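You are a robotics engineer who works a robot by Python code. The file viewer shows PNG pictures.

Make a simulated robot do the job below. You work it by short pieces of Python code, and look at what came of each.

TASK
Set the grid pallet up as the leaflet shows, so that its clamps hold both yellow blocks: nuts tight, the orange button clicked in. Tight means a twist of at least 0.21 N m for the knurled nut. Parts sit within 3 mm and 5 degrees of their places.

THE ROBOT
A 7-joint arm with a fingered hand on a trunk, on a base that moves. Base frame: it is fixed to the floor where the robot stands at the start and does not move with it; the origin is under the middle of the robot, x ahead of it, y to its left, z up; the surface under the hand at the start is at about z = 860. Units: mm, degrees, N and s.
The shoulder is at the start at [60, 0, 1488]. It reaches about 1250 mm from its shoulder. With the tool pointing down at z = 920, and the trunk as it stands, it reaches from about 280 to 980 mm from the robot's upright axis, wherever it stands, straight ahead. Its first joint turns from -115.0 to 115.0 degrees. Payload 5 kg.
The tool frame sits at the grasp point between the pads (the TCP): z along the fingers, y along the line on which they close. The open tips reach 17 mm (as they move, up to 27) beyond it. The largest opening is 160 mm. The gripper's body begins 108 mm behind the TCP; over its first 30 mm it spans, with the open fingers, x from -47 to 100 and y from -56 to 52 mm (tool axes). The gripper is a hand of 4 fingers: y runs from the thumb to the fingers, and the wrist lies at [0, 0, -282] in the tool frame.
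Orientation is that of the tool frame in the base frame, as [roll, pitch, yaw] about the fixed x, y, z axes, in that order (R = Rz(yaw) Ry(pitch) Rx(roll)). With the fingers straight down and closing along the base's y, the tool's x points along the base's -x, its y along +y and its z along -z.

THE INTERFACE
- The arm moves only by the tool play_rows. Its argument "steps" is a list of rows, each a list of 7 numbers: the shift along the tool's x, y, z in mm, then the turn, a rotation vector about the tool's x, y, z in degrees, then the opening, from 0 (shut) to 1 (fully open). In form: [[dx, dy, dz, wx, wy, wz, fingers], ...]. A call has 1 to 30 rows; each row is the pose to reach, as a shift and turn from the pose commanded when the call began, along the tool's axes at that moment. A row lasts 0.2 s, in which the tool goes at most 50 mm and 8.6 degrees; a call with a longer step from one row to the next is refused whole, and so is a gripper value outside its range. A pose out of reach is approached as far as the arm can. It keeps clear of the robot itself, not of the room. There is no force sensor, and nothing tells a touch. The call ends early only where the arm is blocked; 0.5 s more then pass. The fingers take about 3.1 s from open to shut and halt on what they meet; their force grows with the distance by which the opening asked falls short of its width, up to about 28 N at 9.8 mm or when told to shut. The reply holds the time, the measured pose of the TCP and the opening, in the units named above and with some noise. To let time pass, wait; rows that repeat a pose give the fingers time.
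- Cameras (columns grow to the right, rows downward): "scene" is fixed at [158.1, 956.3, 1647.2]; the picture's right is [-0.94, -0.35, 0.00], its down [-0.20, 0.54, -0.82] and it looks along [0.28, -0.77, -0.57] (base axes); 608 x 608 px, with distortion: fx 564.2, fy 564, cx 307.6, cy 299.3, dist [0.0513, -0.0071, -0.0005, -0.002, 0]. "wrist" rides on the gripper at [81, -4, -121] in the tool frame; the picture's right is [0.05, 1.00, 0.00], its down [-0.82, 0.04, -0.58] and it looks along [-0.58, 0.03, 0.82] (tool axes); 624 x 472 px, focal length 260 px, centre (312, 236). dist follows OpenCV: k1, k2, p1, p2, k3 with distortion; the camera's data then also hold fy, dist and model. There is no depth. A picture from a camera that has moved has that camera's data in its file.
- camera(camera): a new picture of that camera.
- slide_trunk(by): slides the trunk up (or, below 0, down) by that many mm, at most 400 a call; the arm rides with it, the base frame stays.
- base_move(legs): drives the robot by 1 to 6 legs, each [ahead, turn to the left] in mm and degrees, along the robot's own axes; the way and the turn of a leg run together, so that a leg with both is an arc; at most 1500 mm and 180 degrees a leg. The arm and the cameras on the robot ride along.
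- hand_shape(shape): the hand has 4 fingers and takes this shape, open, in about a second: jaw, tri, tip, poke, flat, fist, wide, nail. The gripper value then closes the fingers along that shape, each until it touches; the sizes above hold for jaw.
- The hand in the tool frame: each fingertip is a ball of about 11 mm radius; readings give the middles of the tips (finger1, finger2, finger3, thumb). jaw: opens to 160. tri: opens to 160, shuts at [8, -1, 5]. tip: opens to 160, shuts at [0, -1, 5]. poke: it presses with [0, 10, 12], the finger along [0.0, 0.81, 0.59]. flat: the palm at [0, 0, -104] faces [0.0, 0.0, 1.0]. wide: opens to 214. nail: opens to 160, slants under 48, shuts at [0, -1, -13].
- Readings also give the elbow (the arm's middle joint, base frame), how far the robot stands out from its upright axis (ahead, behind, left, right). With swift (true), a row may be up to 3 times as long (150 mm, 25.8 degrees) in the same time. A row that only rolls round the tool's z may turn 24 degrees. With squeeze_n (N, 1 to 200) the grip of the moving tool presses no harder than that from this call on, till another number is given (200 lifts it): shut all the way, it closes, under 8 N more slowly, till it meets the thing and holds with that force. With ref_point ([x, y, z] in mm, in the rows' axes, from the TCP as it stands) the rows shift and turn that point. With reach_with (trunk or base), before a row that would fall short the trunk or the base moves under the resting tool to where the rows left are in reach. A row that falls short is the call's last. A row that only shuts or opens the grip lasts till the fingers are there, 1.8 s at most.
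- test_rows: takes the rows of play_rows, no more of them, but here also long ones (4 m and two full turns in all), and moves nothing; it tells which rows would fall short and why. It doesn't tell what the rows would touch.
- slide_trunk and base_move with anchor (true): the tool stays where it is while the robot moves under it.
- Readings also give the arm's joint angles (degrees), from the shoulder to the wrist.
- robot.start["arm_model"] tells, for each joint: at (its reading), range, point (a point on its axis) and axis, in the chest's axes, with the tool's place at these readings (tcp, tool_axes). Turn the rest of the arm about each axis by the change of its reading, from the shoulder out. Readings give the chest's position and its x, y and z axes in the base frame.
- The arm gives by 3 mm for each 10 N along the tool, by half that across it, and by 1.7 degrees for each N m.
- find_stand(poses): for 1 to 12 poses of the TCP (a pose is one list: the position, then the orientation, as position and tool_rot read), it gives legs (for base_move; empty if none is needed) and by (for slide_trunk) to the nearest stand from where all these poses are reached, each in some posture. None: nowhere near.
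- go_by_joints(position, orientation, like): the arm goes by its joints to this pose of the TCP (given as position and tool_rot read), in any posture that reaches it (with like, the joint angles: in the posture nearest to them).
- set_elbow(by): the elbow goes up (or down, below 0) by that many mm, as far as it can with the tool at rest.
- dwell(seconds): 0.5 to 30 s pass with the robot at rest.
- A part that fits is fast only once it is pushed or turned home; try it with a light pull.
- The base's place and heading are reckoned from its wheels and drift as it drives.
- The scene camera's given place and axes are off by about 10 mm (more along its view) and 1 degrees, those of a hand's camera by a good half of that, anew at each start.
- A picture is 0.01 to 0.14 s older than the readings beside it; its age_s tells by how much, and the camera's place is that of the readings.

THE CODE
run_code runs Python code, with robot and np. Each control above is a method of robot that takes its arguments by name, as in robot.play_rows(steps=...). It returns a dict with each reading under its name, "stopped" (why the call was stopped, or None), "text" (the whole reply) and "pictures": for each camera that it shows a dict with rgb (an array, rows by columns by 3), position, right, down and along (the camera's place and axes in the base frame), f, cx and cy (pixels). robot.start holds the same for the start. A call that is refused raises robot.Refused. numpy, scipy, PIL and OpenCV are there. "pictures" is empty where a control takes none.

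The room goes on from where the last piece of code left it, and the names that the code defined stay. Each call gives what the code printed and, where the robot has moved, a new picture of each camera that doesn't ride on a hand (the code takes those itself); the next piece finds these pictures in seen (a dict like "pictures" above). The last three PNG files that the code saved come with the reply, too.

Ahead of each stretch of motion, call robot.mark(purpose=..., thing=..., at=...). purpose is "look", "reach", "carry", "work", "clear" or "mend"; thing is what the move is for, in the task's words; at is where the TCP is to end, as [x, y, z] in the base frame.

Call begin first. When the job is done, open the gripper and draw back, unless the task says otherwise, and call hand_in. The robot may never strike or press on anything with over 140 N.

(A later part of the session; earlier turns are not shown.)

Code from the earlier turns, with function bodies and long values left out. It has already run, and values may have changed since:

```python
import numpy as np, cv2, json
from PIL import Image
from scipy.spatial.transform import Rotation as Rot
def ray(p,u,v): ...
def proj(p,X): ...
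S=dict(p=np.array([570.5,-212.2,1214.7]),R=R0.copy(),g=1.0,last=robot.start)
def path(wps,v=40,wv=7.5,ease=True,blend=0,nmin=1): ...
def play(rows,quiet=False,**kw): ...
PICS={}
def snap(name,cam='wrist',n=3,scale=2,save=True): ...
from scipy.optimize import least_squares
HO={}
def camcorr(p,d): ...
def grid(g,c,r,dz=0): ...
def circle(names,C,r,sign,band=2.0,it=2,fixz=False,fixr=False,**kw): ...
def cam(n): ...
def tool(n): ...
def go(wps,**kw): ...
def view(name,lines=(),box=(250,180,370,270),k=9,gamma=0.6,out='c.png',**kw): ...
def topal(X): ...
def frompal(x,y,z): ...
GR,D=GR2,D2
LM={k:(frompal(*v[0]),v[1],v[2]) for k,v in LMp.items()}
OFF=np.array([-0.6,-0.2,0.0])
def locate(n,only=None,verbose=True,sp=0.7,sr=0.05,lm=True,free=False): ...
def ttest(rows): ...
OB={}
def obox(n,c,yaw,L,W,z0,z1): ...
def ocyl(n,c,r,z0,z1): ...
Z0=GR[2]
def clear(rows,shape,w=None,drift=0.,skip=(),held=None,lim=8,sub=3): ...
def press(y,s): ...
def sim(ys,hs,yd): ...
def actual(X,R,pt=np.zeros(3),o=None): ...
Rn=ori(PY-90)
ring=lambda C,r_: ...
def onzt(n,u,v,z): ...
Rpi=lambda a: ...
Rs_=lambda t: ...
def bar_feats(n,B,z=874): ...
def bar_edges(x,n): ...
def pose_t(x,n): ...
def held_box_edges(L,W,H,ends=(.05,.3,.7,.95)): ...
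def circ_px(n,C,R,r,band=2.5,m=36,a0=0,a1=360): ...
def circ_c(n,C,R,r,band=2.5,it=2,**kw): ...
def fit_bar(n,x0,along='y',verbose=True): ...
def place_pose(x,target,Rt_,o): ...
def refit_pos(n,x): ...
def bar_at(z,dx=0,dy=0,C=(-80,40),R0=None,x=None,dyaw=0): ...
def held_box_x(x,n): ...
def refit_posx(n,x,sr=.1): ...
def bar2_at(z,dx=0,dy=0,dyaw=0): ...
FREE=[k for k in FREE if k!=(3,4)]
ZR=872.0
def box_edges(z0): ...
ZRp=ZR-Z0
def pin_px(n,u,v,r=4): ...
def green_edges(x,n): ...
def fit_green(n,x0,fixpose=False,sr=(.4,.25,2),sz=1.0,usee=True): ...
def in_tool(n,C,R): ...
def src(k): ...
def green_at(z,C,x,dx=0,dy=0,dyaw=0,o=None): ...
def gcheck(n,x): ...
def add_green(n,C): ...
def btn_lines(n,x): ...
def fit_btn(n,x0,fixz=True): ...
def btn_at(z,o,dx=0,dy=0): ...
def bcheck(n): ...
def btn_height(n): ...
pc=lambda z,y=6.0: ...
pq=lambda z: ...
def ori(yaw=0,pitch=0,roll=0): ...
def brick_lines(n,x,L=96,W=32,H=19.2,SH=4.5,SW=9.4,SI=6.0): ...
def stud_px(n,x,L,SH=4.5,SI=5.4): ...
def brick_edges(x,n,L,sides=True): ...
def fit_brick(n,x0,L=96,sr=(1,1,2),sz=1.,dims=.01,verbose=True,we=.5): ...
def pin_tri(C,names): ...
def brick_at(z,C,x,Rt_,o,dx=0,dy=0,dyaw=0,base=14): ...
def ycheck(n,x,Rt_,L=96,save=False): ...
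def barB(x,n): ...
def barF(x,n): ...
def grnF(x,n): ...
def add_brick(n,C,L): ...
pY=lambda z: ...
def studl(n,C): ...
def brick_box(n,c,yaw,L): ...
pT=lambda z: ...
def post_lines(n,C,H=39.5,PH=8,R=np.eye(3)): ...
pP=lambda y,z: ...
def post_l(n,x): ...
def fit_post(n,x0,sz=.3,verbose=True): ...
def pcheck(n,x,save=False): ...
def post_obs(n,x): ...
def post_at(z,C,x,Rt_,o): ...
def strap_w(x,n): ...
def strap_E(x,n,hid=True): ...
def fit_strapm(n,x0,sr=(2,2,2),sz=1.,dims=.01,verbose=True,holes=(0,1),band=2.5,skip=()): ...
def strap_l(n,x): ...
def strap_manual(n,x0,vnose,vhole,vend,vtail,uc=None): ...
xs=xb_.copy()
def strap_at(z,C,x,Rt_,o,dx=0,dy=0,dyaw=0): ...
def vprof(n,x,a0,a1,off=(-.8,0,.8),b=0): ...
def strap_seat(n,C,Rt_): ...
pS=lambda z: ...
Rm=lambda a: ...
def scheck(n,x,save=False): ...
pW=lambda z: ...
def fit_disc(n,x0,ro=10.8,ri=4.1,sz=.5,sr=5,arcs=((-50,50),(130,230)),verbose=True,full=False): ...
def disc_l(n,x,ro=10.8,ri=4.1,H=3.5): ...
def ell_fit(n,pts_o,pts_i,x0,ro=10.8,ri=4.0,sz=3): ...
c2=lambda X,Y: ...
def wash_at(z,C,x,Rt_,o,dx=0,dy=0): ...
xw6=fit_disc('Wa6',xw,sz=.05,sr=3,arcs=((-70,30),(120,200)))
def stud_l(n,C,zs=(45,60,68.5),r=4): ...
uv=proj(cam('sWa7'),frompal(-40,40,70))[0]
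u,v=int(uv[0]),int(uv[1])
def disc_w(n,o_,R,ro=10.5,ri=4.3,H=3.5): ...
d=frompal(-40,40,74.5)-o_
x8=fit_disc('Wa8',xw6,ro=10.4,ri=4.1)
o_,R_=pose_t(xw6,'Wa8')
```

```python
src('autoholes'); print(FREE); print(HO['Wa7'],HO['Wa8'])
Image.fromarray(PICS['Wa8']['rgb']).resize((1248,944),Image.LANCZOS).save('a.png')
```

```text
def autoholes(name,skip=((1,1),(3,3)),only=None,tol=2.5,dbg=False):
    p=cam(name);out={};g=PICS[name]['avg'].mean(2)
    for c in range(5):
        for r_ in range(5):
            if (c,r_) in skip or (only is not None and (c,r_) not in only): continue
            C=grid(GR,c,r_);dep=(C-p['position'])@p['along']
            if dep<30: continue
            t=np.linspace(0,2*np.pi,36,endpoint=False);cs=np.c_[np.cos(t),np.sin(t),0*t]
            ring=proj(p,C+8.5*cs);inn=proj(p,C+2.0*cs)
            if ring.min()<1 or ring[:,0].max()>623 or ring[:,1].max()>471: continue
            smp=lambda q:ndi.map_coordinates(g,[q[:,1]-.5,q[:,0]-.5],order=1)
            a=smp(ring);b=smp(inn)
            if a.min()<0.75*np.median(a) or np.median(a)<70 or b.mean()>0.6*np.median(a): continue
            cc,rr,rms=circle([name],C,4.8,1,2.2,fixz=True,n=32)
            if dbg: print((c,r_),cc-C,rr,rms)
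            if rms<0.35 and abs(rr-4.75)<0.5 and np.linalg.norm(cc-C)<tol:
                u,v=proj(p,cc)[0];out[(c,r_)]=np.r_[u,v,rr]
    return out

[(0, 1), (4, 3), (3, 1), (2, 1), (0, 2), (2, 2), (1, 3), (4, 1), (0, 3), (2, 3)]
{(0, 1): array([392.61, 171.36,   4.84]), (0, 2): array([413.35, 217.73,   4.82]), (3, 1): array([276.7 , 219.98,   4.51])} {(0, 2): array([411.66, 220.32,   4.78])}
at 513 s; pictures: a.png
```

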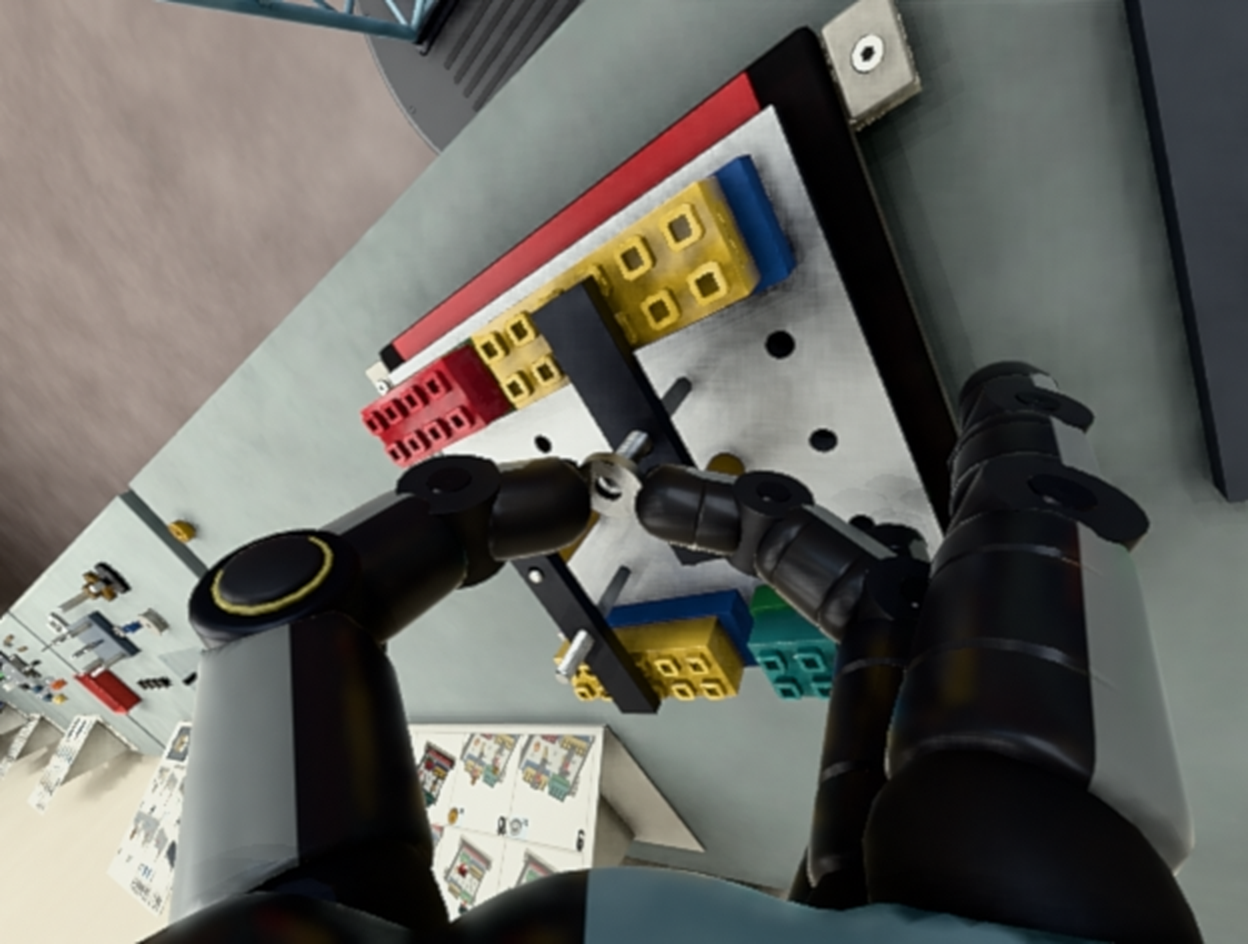

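```python
print({k:(topal(v[0]).round(1),v[1],v[2]) for k,v in LM.items()})
def locate2(n,holes,sp=0.9,sr=0.05,extra=(),verbose=True):
    P=PICS[n];P['e']=np.zeros(6)
    for it in range(3):
        X=[];U=[];inf=[]
        for k in holes:
            C=grid(GR,*k);cc,rr,rms=circle([n],C,4.8,1,2.6 if it==0 else 1.8,fixz=True,n=32)
            X.append(C);U.append(proj(cam(n),cc)[0]);inf.append((k,round(rr,2),round(rms,2)))
        W=[0.08]*len(X)
        for C,uv,w in extra: X.append(C);U.append(uv);W.append(w)
        f=lambda e:np.concatenate([e[:3]/sp,e[3:]/sr,((proj(camcorr(P,D+e),np.array(X))-np.array(U))/np.array(W)[:,None]).ravel()])
        o=least_squares(f,P['e'],loss='soft_l1',f_scale=2);P['e']=o.x
    tp,tR=tool(n)
    if verbose: print(n,inf,'res',(o.fun[6:]*np.repeat(W,2)).round(2),'off',tp-P['cp'],'rot',Rot.from_matrix(tR@P['cR'].T).as_rotvec(degrees=True))
    return tp-P['cp']
for n in ('Wa7','Wa8'):
    locate2(n,[(0,1),(0,2),(3,1)])
    print(topal(pose_t(xw6,n)[0]))
view('Wa8',lines=disc_l('Wa8',xw6,ro=10.4)+stud_l('Wa8',(-40,40)),box=(280,200,350,270),k=13,out='a.png')
```

```text
{'w1': (array([  2. , 219.9, -31.2]), 10.85, -1)}
Wa7 [((0, 1), np.float64(4.85), 0.09), ((0, 2), np.float64(4.81), 0.12), ((3, 1), np.float64(4.52), 0.21)] res [-0.01  0.02  0.02 -0.05 -0.02  0.03] off [-0.89 -0.21 -0.15] rot [-0.09  0.09 -0.06]
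[-40.87  41.01  81.73]
Wa8 [((0, 1), np.float64(4.92), 0.08), ((0, 2), np.float64(4.82), 0.09), ((3, 1), np.float64(4.53), 0.18)] res [-0.02 -0.01  0.02 -0.01 -0.01  0.02] off [ 0.24  0.32 -0.93] rot [ 0.02  0.04 -0.04]
[-38.94  40.63  73.73]
at 513 s; pictures: a.png
```

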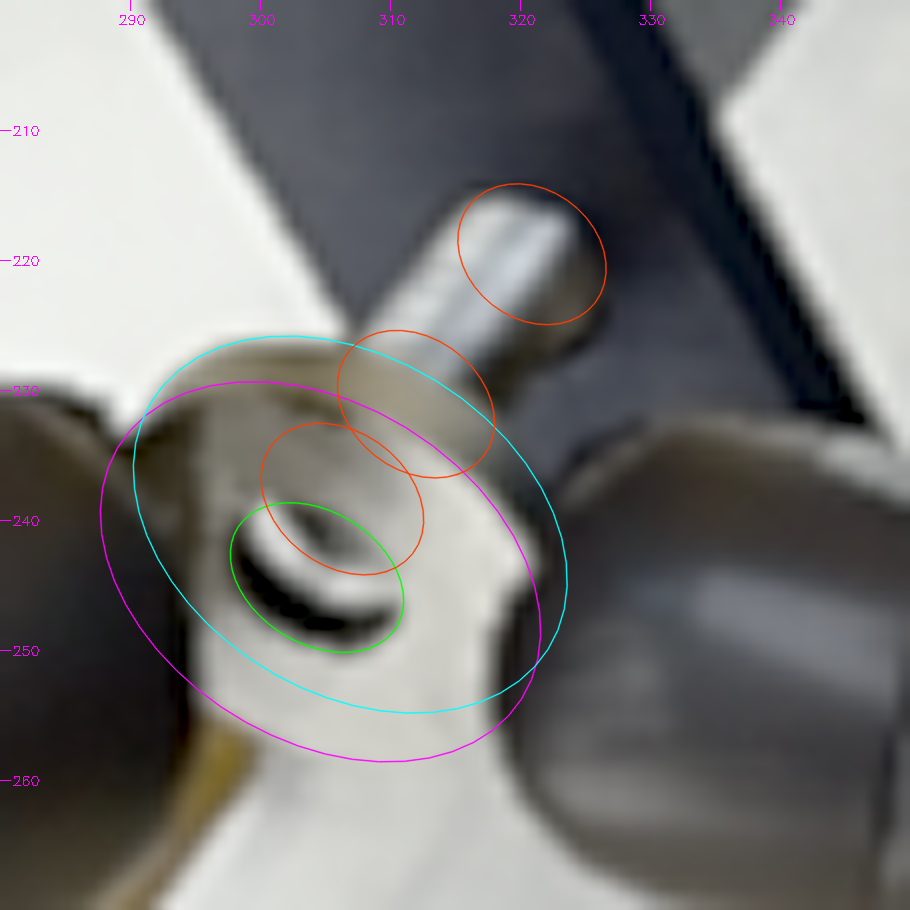

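```python
o_,R_=pose_t(xw6,'Wa8')
d=frompal(-40,40,72.5)-o_ + np.array([0.2,0.1,-0.3])   # part of the last error was noise of that move
d2=d+[0,0,-2.5]
print(d)
go([(S['p']+d,S['R'],0),(S['p']+d2,S['R'],0)],v=2,squeeze_n=6)
snap('Wa9',save=False); locate2('Wa9',[(0,1),(0,2),(3,1)])
x9=fit_disc('Wa9',xw6,ro=10.4,ri=4.1)
o_,R_=pose_t(xw6,'Wa9');print(topal(o_)); print(topal(pose_t(x9,'Wa9')[0]))
view('Wa9',lines=disc_l('Wa9',xw6,ro=10.4)+stud_l('Wa9',(-40,40)),box=(280,200,350,270),k=13,out='a.png')
view('Wa9',lines=[],box=(280,200,350,270),k=13,out='b.png')
```

```text
[-0.92 -0.41 -1.53]
t 513.8 pos [482.9, 200.2, 976.9] rot [-156.6, 0.5, 138.7] open 9.6 q [8.7, 78.0, 46.3, 109.7, 106.6, -62.7, -142.9]  
   cmd [483.52 198.09 976.79] err [-0.62  2.11  0.11] rot err [ 0.   -0.02 -0.11]
Wa9 [((0, 1), np.float64(4.9), 0.08), ((0, 2), np.float64(4.85), 0.08), ((3, 1), np.float64(4.36), 0.28)] res [ 0.06 -0.08 -0.08 -0.03  0.01  0.25] off [-0.07  0.63 -0.47] rot [-0.03  0.05  0.1 ]
Wa9 [  1.27  -2.8   -7.26 -19.86   4.     0.1    0.06] 32 31 rms 0.22
[-40.16  40.39  70.15]
[-39.96  40.25  70.36]
at 514 s; pictures: scene, a.png, b.png
```

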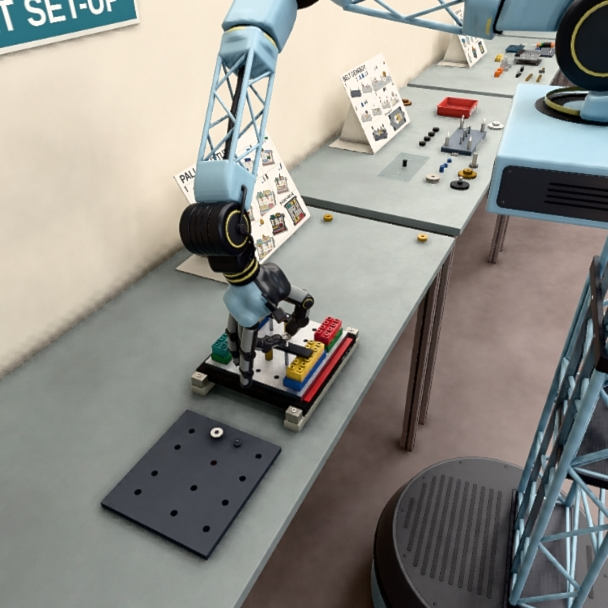

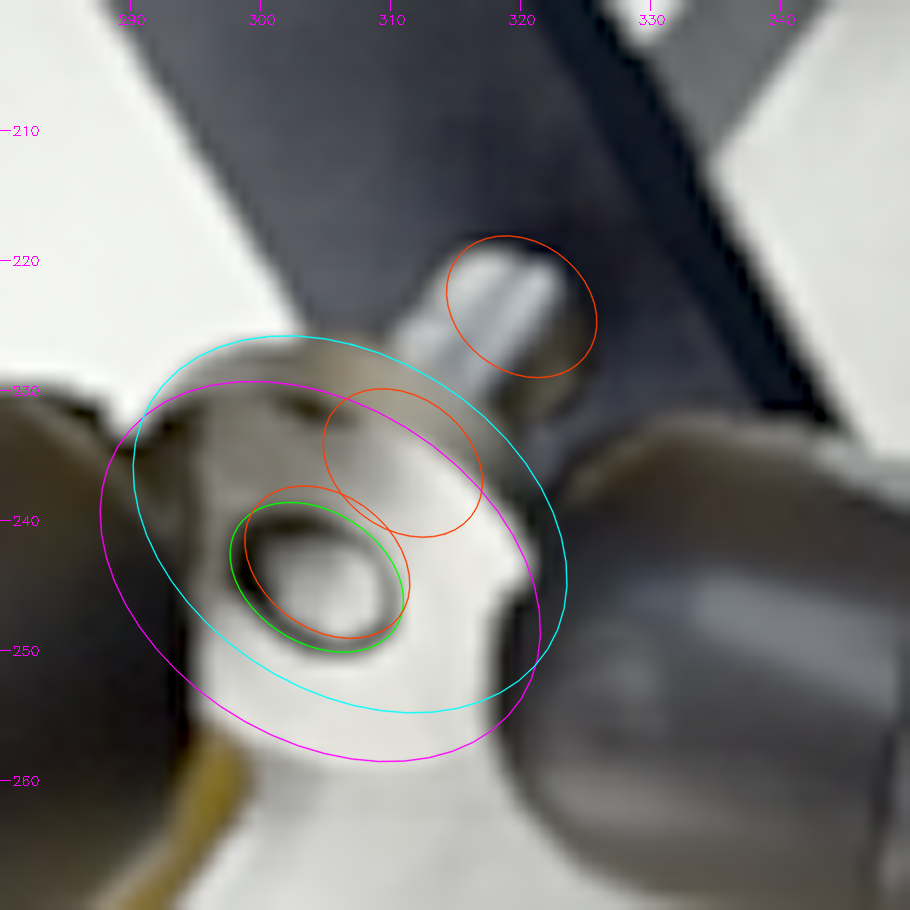

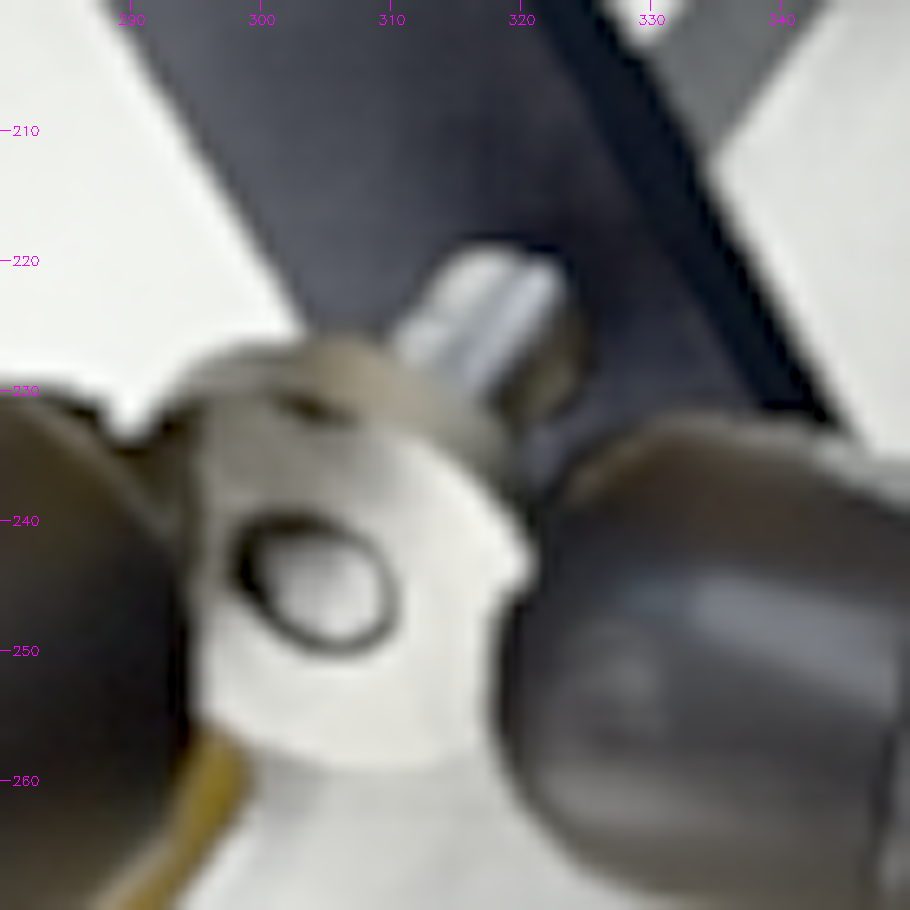

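```python
go([(S['p']+[0,-0.2,-3.3],S['R'],0)],v=2,squeeze_n=6)
snap('Wa10',save=False); locate2('Wa10',[(0,1),(0,2),(3,1)])
o_,R_=pose_t(xw6,'Wa10');print(topal(o_))
view('Wa10',lines=disc_l('Wa10',xw6,ro=10.4)+stud_l('Wa10',(-40,40)),box=(280,200,350,270),k=13,out='a.png')
view('Wa10',lines=[],box=(280,200,350,270),k=13,out='b.png')
```

```text
t 514.4 pos [482.8, 200.0, 974.0] rot [-156.6, 0.4, 138.7] open 9.6 q [8.6, 78.3, 46.2, 109.5, 106.4, -62.6, -142.9]  
   cmd [483.52 197.89 973.49] err [-0.72  2.11  0.51] rot err [ 0.07  0.06 -0.11]
Wa10 [((0, 1), np.float64(4.88), 0.08), ((0, 2), np.float64(4.85), 0.07), ((3, 1), np.float64(3.98), 0.53)] res [ 0.06 -0.18 -0.1   0.01  0.04  0.46] off [ 0.27  1.   -0.16] rot [-0.04  0.05  0.15]
[-39.84  40.6   67.16]
at 514 s; pictures: scene, a.png, b.png
```

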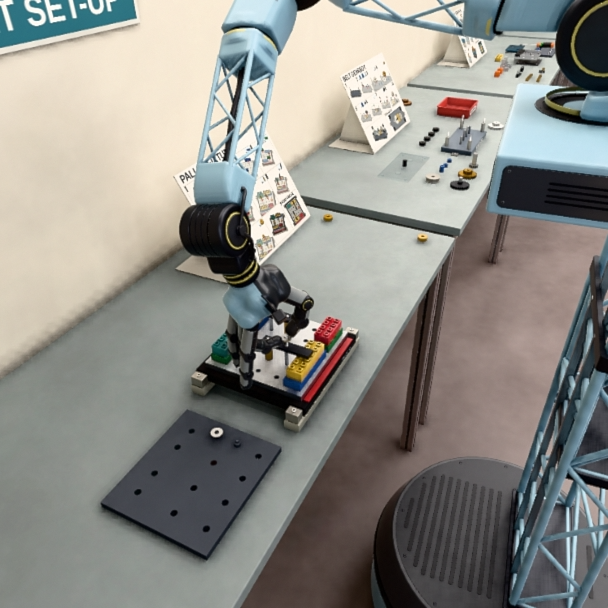

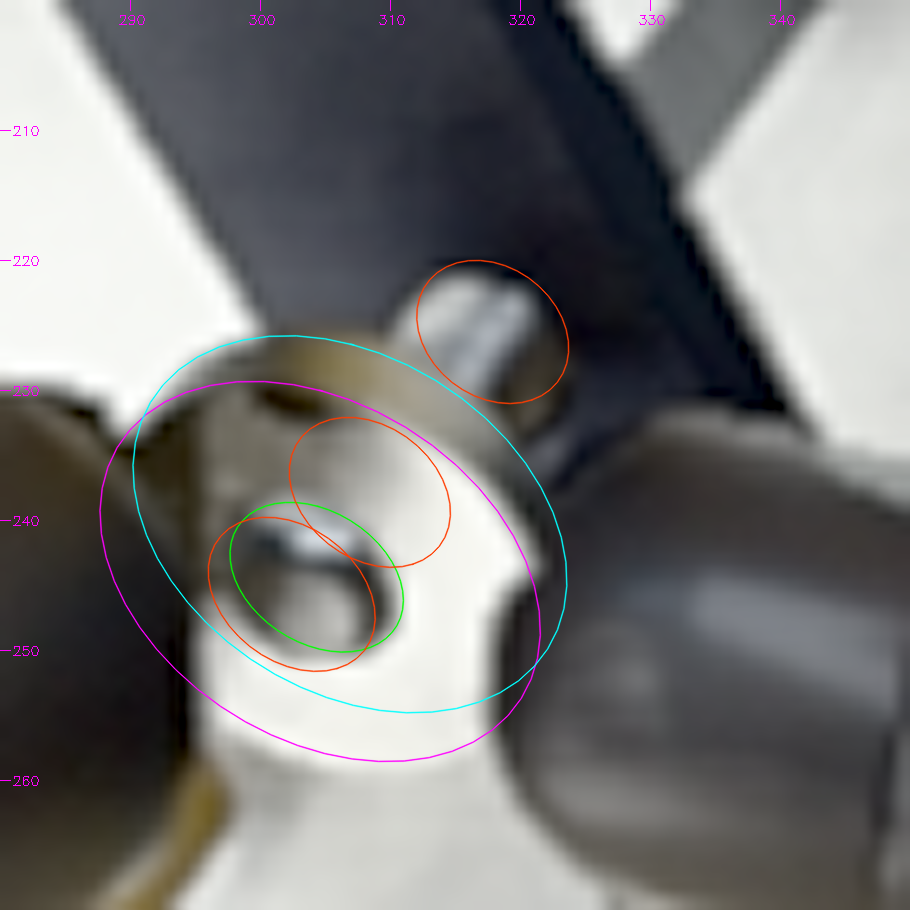

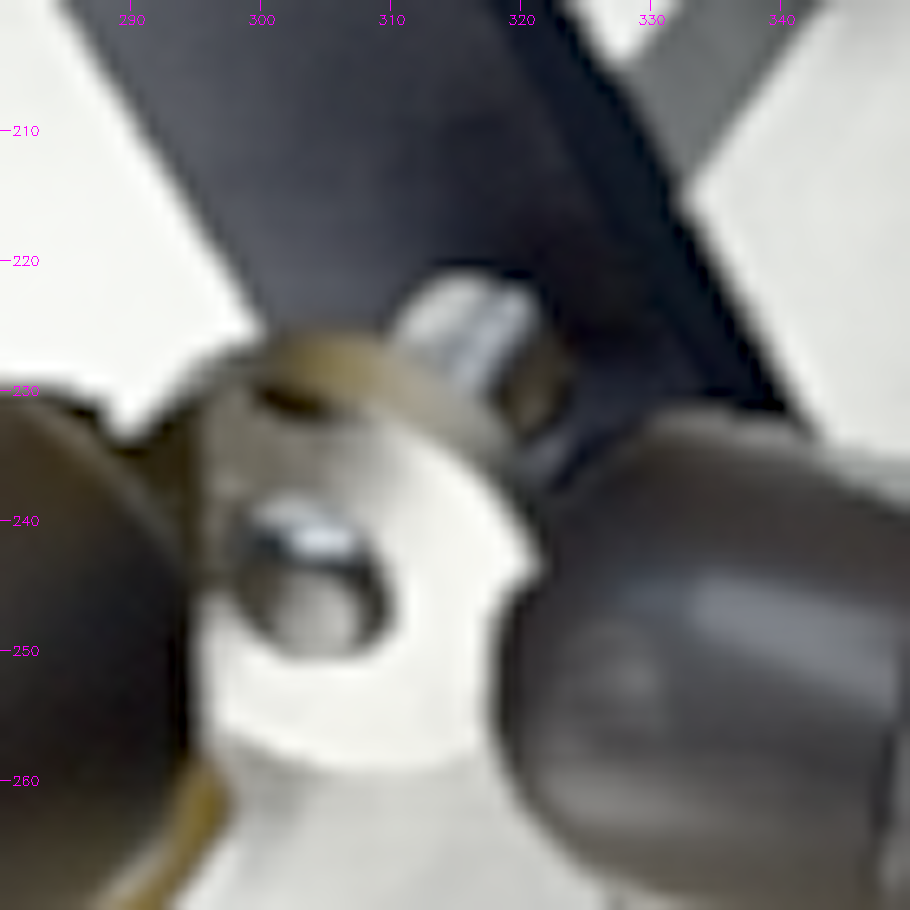

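```python
p1=S['p']+[0,-0.2,-1.3]
play([(p1,S['R'],0)],squeeze_n=6,quiet=True)
robot.mark(purpose='clear',thing='washer on the front stud',at=list(p1))
play([(p1,S['R'],27/160),(p1,S['R'],27/160)])
snap('Wa11',save=False); locate2('Wa11',[(0,1),(0,2)])
wl=lambda n,C:disc_w(n,frompal(C[0],C[1],48.5),Rn)
view('Wa11',lines=wl('Wa11',(-40,40))+stud_l('Wa11',(-40,40)),box=(270,190,360,280),k=10,out='a.png')
view('Wa11',lines=[],box=(270,190,360,280),k=10,out='b.png')
```

```text
t 516.9 pos [484.4, 198.7, 972.1] rot [-156.7, 0.4, 138.7] open 26.2 q [8.6, 78.3, 46.1, 109.5, 106.3, -62.5, -142.9]  
   cmd [483.52 197.69 972.19] err [ 0.88  1.01 -0.09] rot err [ 0.14 -0.01 -0.11]
Wa11 [((0, 1), np.float64(4.92), 0.07), ((0, 2), np.float64(4.87), 0.07)] res [ 0.04 -0.02 -0.04  0.02] off [-0.21  0.5  -0.18] rot [-0.02 -0.06 -0.01]
at 517 s; pictures: scene, a.png, b.png
```

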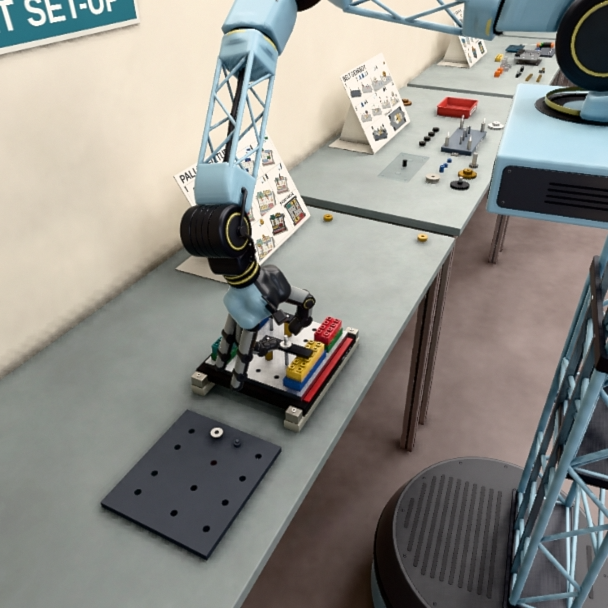

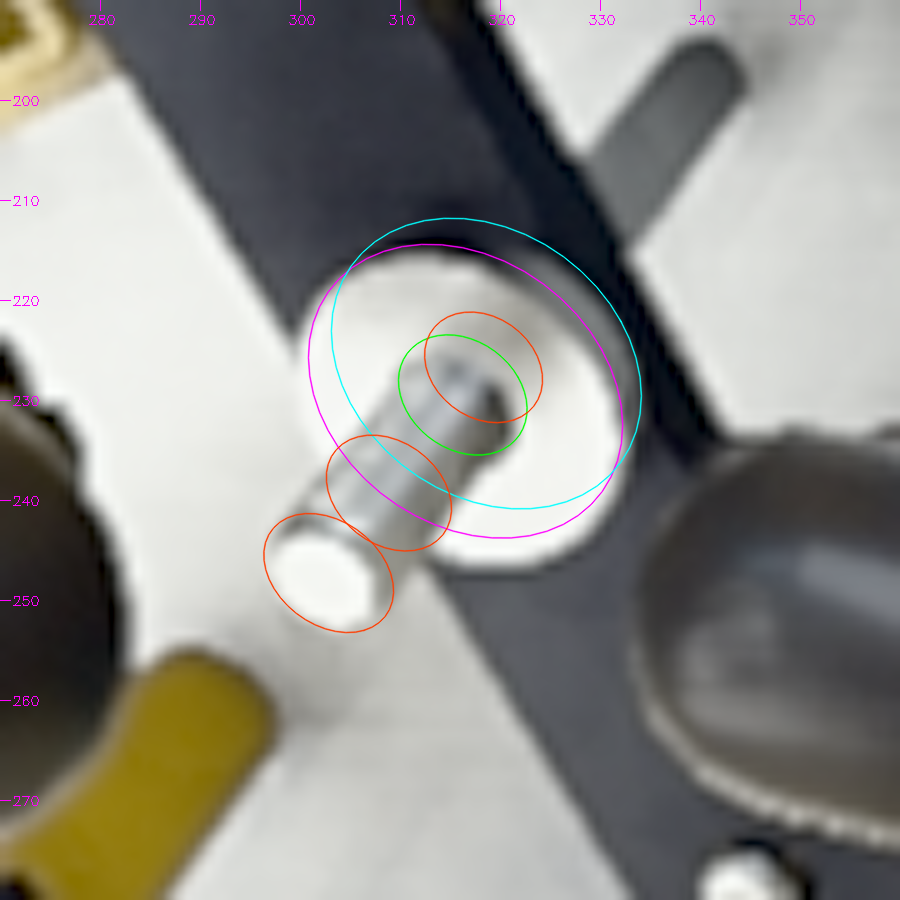

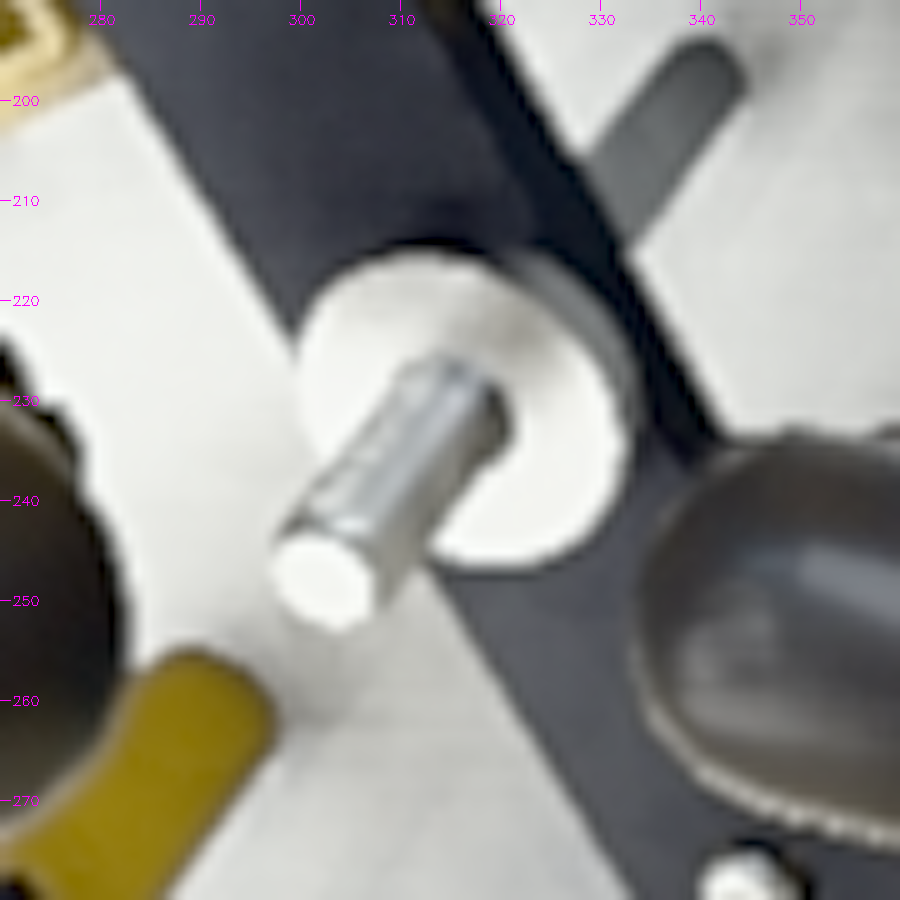

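```python
n='Wa11'
pts_o=[(300,227),(301,221.5),(305,217),(312,215),(318.5,216.3),(324,219.5),(329,225),(332.3,232),(332,238.5),(329,243.5),(323,246.6),(317,246.6)]
C=frompal(-40,40,50)
U=circ_px(n,C,Rn,11,band=2.5,m=48)
p=cam(n)
def radz(U,c):
    out=[]
    for u,v in U:
        q,d=ray(p,u,v);X=q+d*(c[2]-q[2])/d[2];out.append(np.linalg.norm(X[:2]-c[:2]))
    return np.array(out)
def f(x):
    c=frompal(x[0],x[1],x[2]);return np.r_[(radz(pts_o,c)-x[3])/.15,(x[0]+40)/.4,(x[1]-40)/.4]
o=least_squares(f,[-40,40,49,10.8]);print(o.x,o.fun.round(1))
# bottom edge
pts_b=[(323,215.3),(327,217.5),(331,222),(333.5,228)]
f2=lambda z:(radz(pts_b,frompal(o.x[0],o.x[1],z[0]))-o.x[3])
print(least_squares(f2,[45]).x)
# the stud's top
print(circ_c(n,frompal(-40,40,68.5),Rn,3.2)[1:3], topal(circ_c(n,frompal(-40,40,68.5),Rn,3.2)[3]))
L=disc_w(n,frompal(*o.x[:3]),Rn,ro=o.x[3],H=o.x[2]-45)
for y_ in (40-12,40+12):
    L.append((proj(p,np.array([frompal(-80,y_,45),frompal(0,y_,45)])),(0,255,0)))
view(n,lines=L,box=(270,190,360,280),k=10,out='a.png')
print({k:v for k,v in OB.items() if 'strap' in k or k.startswith('s')})
p=snap('sWa11','scene',n=4,save=False)
uv=proj(cam('sWa11'),frompal(-40,40,50))[0];u,v=int(uv[0]),int(uv[1])
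view('sWa11',lines=disc_w('sWa11',frompal(*o.x[:3]),Rn,ro=o.x[3],H=o.x[2]-45),box=(u-25,v-25,u+25,v+25),k=16,out='c.png')
```

```text
[-39.61  40.25  50.41  11.06] [-2.9 -0.7  0.9  2.1  1.4 -0.1 -1.8 -0.9 -0.8  0.1  1.3  1.4  1.   0.6]
[47.24]
(np.float64(3.074659878035509), 0.17073945062372994) [-39.58  39.38  68.5 ]
{'stud1': ('c', array([482.59, 199.59, 947.97]), 4, np.float64(34.25)), 'stud3': ('c', array([553.34, 111.31, 947.97]), 4, np.float64(34.25)), 'strapF': ('b', array([481.6 , 199.7 , 955.72]), array([[ 0.99,  0.11,  0.  ],
       [-0.11,  0.99, -0.  ],
       [-0.  ,  0.  ,  1.  ]]), array([51.15, 11.  ,  3.  ])), 'strapB': ('b', array([554.33, 111.2 , 955.72]), array([[ 0.99,  0.11,  0.  ],
       [-0.11,  0.99, -0.  ],
       [-0.  ,  0.  ,  1.  ]]), array([51.15, 11.  ,  3.  ]))}
at 517 s; pictures: a.png, c.png
```

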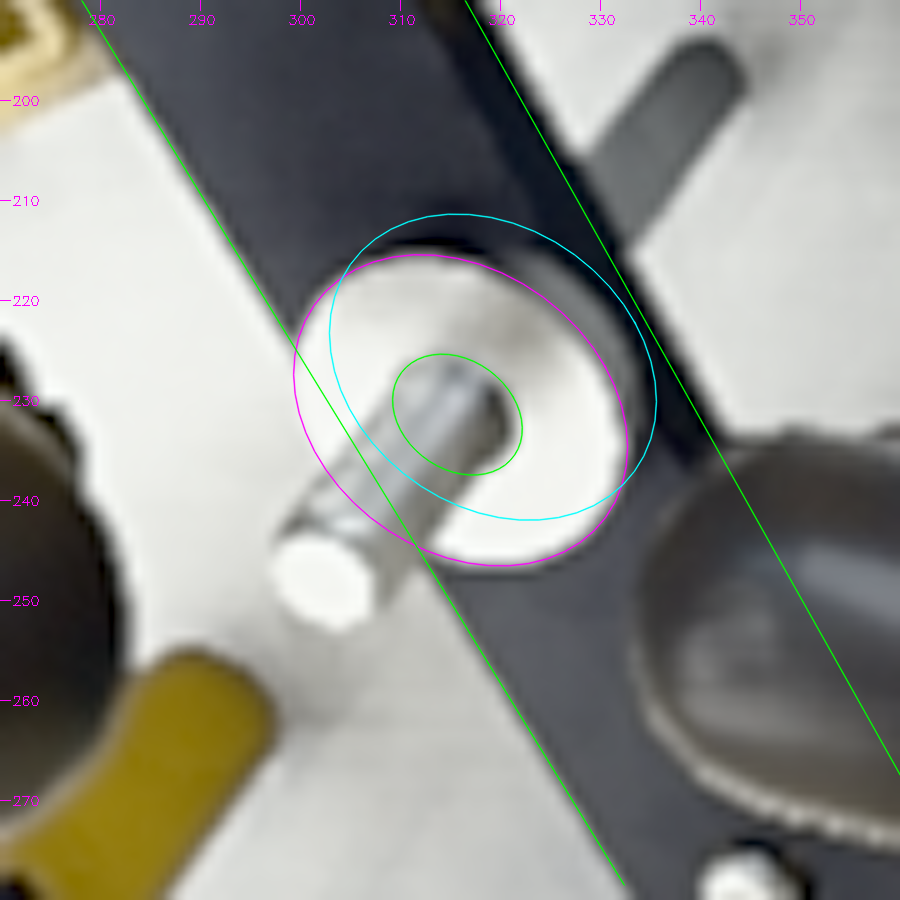

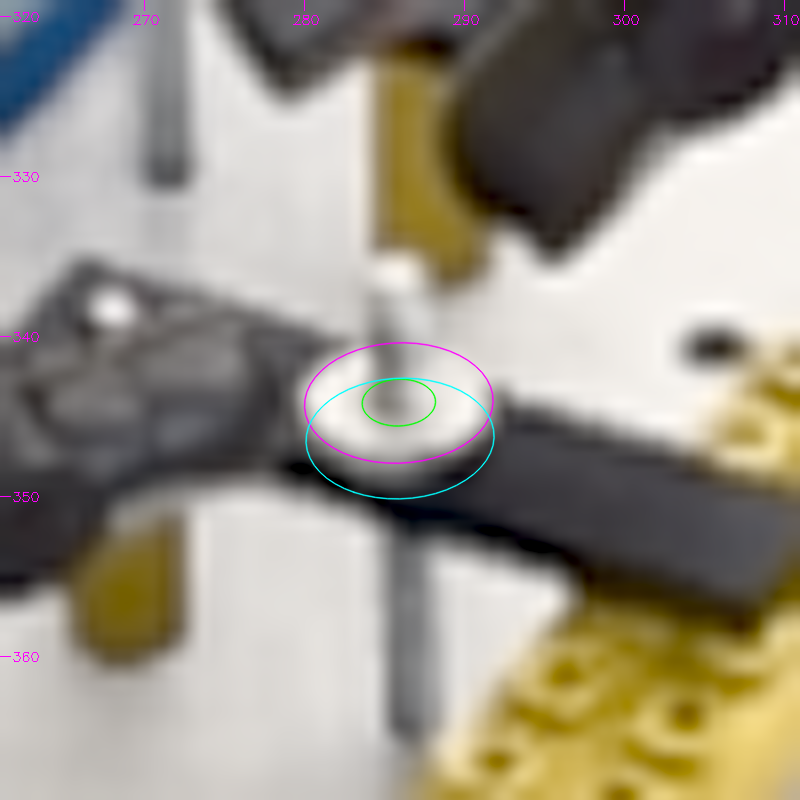

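```python
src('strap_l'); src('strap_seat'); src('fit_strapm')
view('Wa11',lines=[],box=(240,120,380,300),k=6,gamma=0.45,out='a.png')
view('Wa7',lines=[],box=(240,120,380,360),k=5,gamma=0.45,out='b.png')
```

```text
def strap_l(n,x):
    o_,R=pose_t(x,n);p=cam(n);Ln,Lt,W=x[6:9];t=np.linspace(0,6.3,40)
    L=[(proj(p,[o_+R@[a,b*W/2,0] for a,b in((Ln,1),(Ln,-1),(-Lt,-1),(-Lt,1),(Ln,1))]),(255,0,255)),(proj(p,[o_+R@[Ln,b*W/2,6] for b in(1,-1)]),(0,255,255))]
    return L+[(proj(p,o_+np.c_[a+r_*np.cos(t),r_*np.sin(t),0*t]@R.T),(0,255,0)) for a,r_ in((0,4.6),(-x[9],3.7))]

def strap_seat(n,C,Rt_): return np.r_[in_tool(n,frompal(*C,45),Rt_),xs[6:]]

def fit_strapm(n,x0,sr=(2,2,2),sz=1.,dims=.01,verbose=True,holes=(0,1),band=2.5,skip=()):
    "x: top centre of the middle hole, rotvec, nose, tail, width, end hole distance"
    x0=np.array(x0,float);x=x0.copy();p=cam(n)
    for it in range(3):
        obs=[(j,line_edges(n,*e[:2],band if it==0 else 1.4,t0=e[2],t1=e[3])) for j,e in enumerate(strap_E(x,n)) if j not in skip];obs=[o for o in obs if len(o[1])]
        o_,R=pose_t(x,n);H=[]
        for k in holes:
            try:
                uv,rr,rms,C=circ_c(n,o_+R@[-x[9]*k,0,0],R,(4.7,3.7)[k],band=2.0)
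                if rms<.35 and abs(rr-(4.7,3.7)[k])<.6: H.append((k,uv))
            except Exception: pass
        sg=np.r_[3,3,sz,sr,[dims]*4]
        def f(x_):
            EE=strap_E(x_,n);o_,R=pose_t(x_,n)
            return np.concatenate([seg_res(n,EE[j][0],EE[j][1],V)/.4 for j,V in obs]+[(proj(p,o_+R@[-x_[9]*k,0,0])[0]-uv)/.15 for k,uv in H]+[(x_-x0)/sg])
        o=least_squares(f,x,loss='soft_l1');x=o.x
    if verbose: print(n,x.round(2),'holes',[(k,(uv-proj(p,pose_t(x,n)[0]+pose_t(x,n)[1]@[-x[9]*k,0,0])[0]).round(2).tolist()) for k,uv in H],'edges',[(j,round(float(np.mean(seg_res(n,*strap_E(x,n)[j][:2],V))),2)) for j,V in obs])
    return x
at 517 s; pictures: a.png, b.png
```

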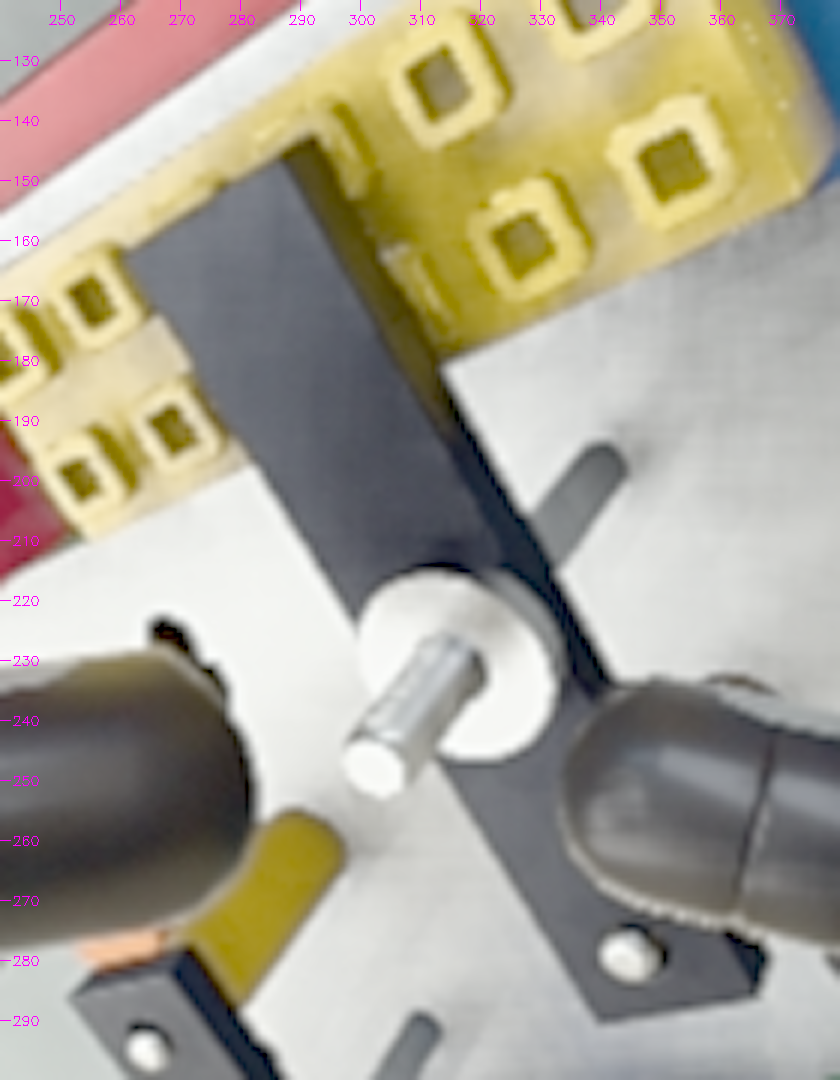

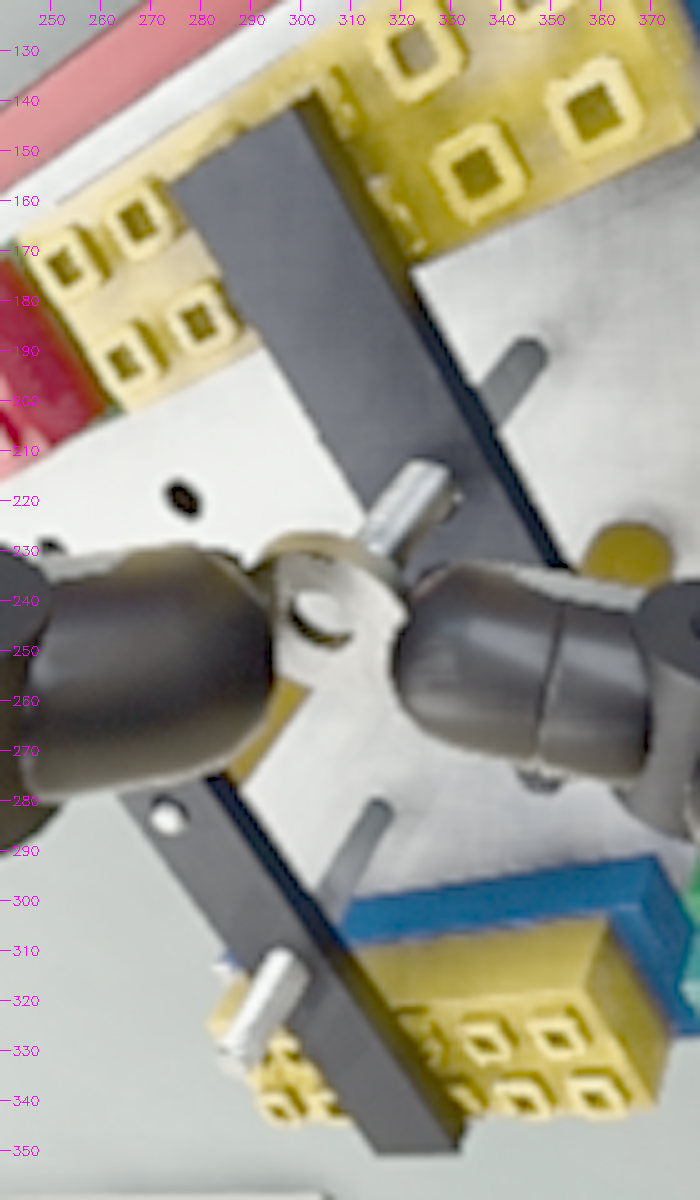

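```python
obs=[('Wa11',(0,-1,0),(260.3,162.2)),('Wa11',(0,1,0),(287,145.5)),('Wa11',(1,-1,0),(340,290.6)),('Wa11',(1,1,0),(365.5,286)),('Wa11',(0,1,1),(292.3,142.3)),
('Wa7',(0,-1,0),(273.8,156.8)),('Wa7',(0,1,0),(299.3,141)),('Wa7',(0,1,1),(303.6,138.6))]
def f(x):
    x0,x1,y0,W,zt,H=x;r=[]
    for n,(a,b,c),uv in obs: r+=list((proj(cam(n),frompal((x0,x1)[a],y0+b*W/2,zt-c*H))[0]-uv)/.4)
    return np.r_[r,(y0-40)/.4]
o=least_squares(f,[-92,10,40,22,45,6]);print(o.x,o.fun.round(1))
print(xs)
```

```text
[-90.73   9.43  40.07  21.21  47.18   6.87] [ 1.2  0.3 -0.3  0.8 -1.5 -0.5  2.3 -0.1  0.6  1.1 -0.2 -0.8 -1.8 -0.2 -0.5 -0.9  0.2]
[ 1.   -1.98 -2.4   0.   -6.77  0.07 52.2  50.1  22.   40.1 ]
at 517 s; pictures: none, as the robot has not moved
```

```python
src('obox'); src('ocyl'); print(list(OB))
print(S['p'],topal(S['p']),S['g']*160, OFF, ZRp)
```

```text
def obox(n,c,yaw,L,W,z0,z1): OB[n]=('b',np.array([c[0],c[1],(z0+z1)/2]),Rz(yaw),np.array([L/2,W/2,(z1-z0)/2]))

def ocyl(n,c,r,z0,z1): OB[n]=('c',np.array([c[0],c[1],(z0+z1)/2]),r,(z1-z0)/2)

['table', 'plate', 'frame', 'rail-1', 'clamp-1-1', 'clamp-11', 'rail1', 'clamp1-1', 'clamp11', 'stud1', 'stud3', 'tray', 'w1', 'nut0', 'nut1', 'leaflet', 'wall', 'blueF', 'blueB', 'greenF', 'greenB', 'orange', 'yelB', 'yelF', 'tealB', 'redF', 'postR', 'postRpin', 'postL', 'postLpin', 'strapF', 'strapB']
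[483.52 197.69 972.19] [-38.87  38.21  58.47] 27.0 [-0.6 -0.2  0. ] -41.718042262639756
at 517 s; pictures: none, as the robot has not moved
```

```python
obox('strapF',frompal(-41,40,0),GR[3],101,22,Z0+39,Z0+47.3)
obox('strapB',frompal(41,-40,0),GR[3],101,22,Z0+39,Z0+47.3)
ocyl('washF',frompal(-40,40,0),11,Z0+47,Z0+50.5)
print(OB['strapF'],OB['w1'])
W1=LM['w1'][0]; w1p=topal(W1)
def pinch_at(C,R,z,yo=-2.3):
    "cmd TCP so that the pinch's centre is over C at TCP height z (base)"
    p=np.array([C[0],C[1],z])-R@np.array([0,yo,0]);return p-OFF
pre=pinch_at(W1,Rn,ZR+22)
g=32/160
Rmid=Rot.from_matrix(np.array([S['R'],Rn])).mean([.8,.2]).as_matrix()
up=S['p']+np.array([0,0,32])-S['R'][:,2]*0
rows=path([(up,S['R'],g),(frompal(-25,110,92),Rot.from_matrix(np.array([S['R'],Rn])).mean([.55,.45]).as_matrix(),g),(pre+[0,0,45],Rn,g),(pre,Rn,g)],v=35,wv=7,blend=0.6)
print(len(rows)); clear(rows,'nail',lim=12)
print(ttest(rows))
```

```text
('b', array([481.6 , 199.7 , 956.87]), array([[ 0.99,  0.11,  0.  ],
       [-0.11,  0.99, -0.  ],
       [-0.  ,  0.  ,  1.  ]]), array([50.5 , 11.  ,  4.15])) ('c', array([544.09, 373.81, 880.75]), 10.8, 1.75)
13
clear: all >12
every row is in reach
at 517 s; pictures: scene
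```

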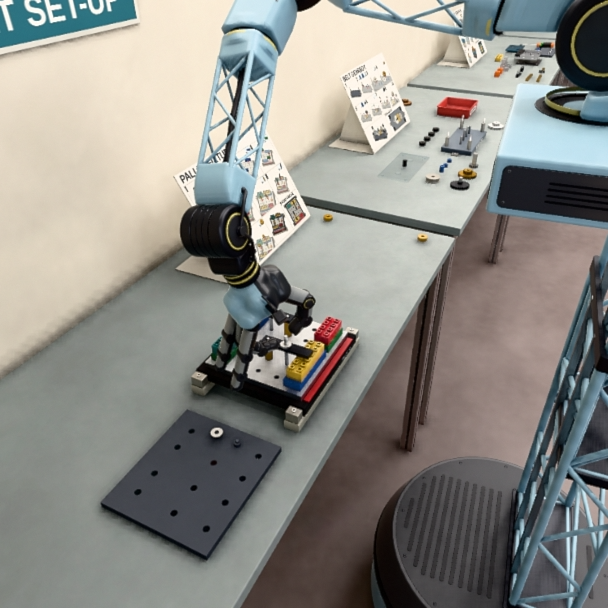

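```python
g=24/160;g0=S['g']
Rm=lambda A,B,t:Rot.from_matrix(np.array([A,B])).mean([1-t,t]).as_matrix()
rows=path([(up,S['R'],g0),(frompal(-25,110,92),Rm(S['R'],Rn,.45),g),(pre+[0,0,45],Rn,g),(pre,Rn,g)],v=35,wv=7,blend=0.6)
robot.mark(purpose='reach',thing='second washer on the tray',at=list(pre))
play(rows)
snap('Wb0'); locate('Wb0')
```

```text
t 520.0 pos [547.4, 375.5, 892.6] rot [-179.9, 0.1, 83.8] open 25.1 q [-4.9, 82.1, 41.2, 99.1, 91.5, -40.9, -74.1]  
   cmd [546.97 373.76 894.  ] err [ 0.43  1.74 -1.4 ] rot err [-0.09  0.11  0.09]
Wb0 holes 3 ['w1'] tool [546.38 375.58 893.46] off [-0.59  1.81 -0.54] rot off [-0.22  0.07  0.16]
at 520 s; pictures: scene, Wb0.png
```

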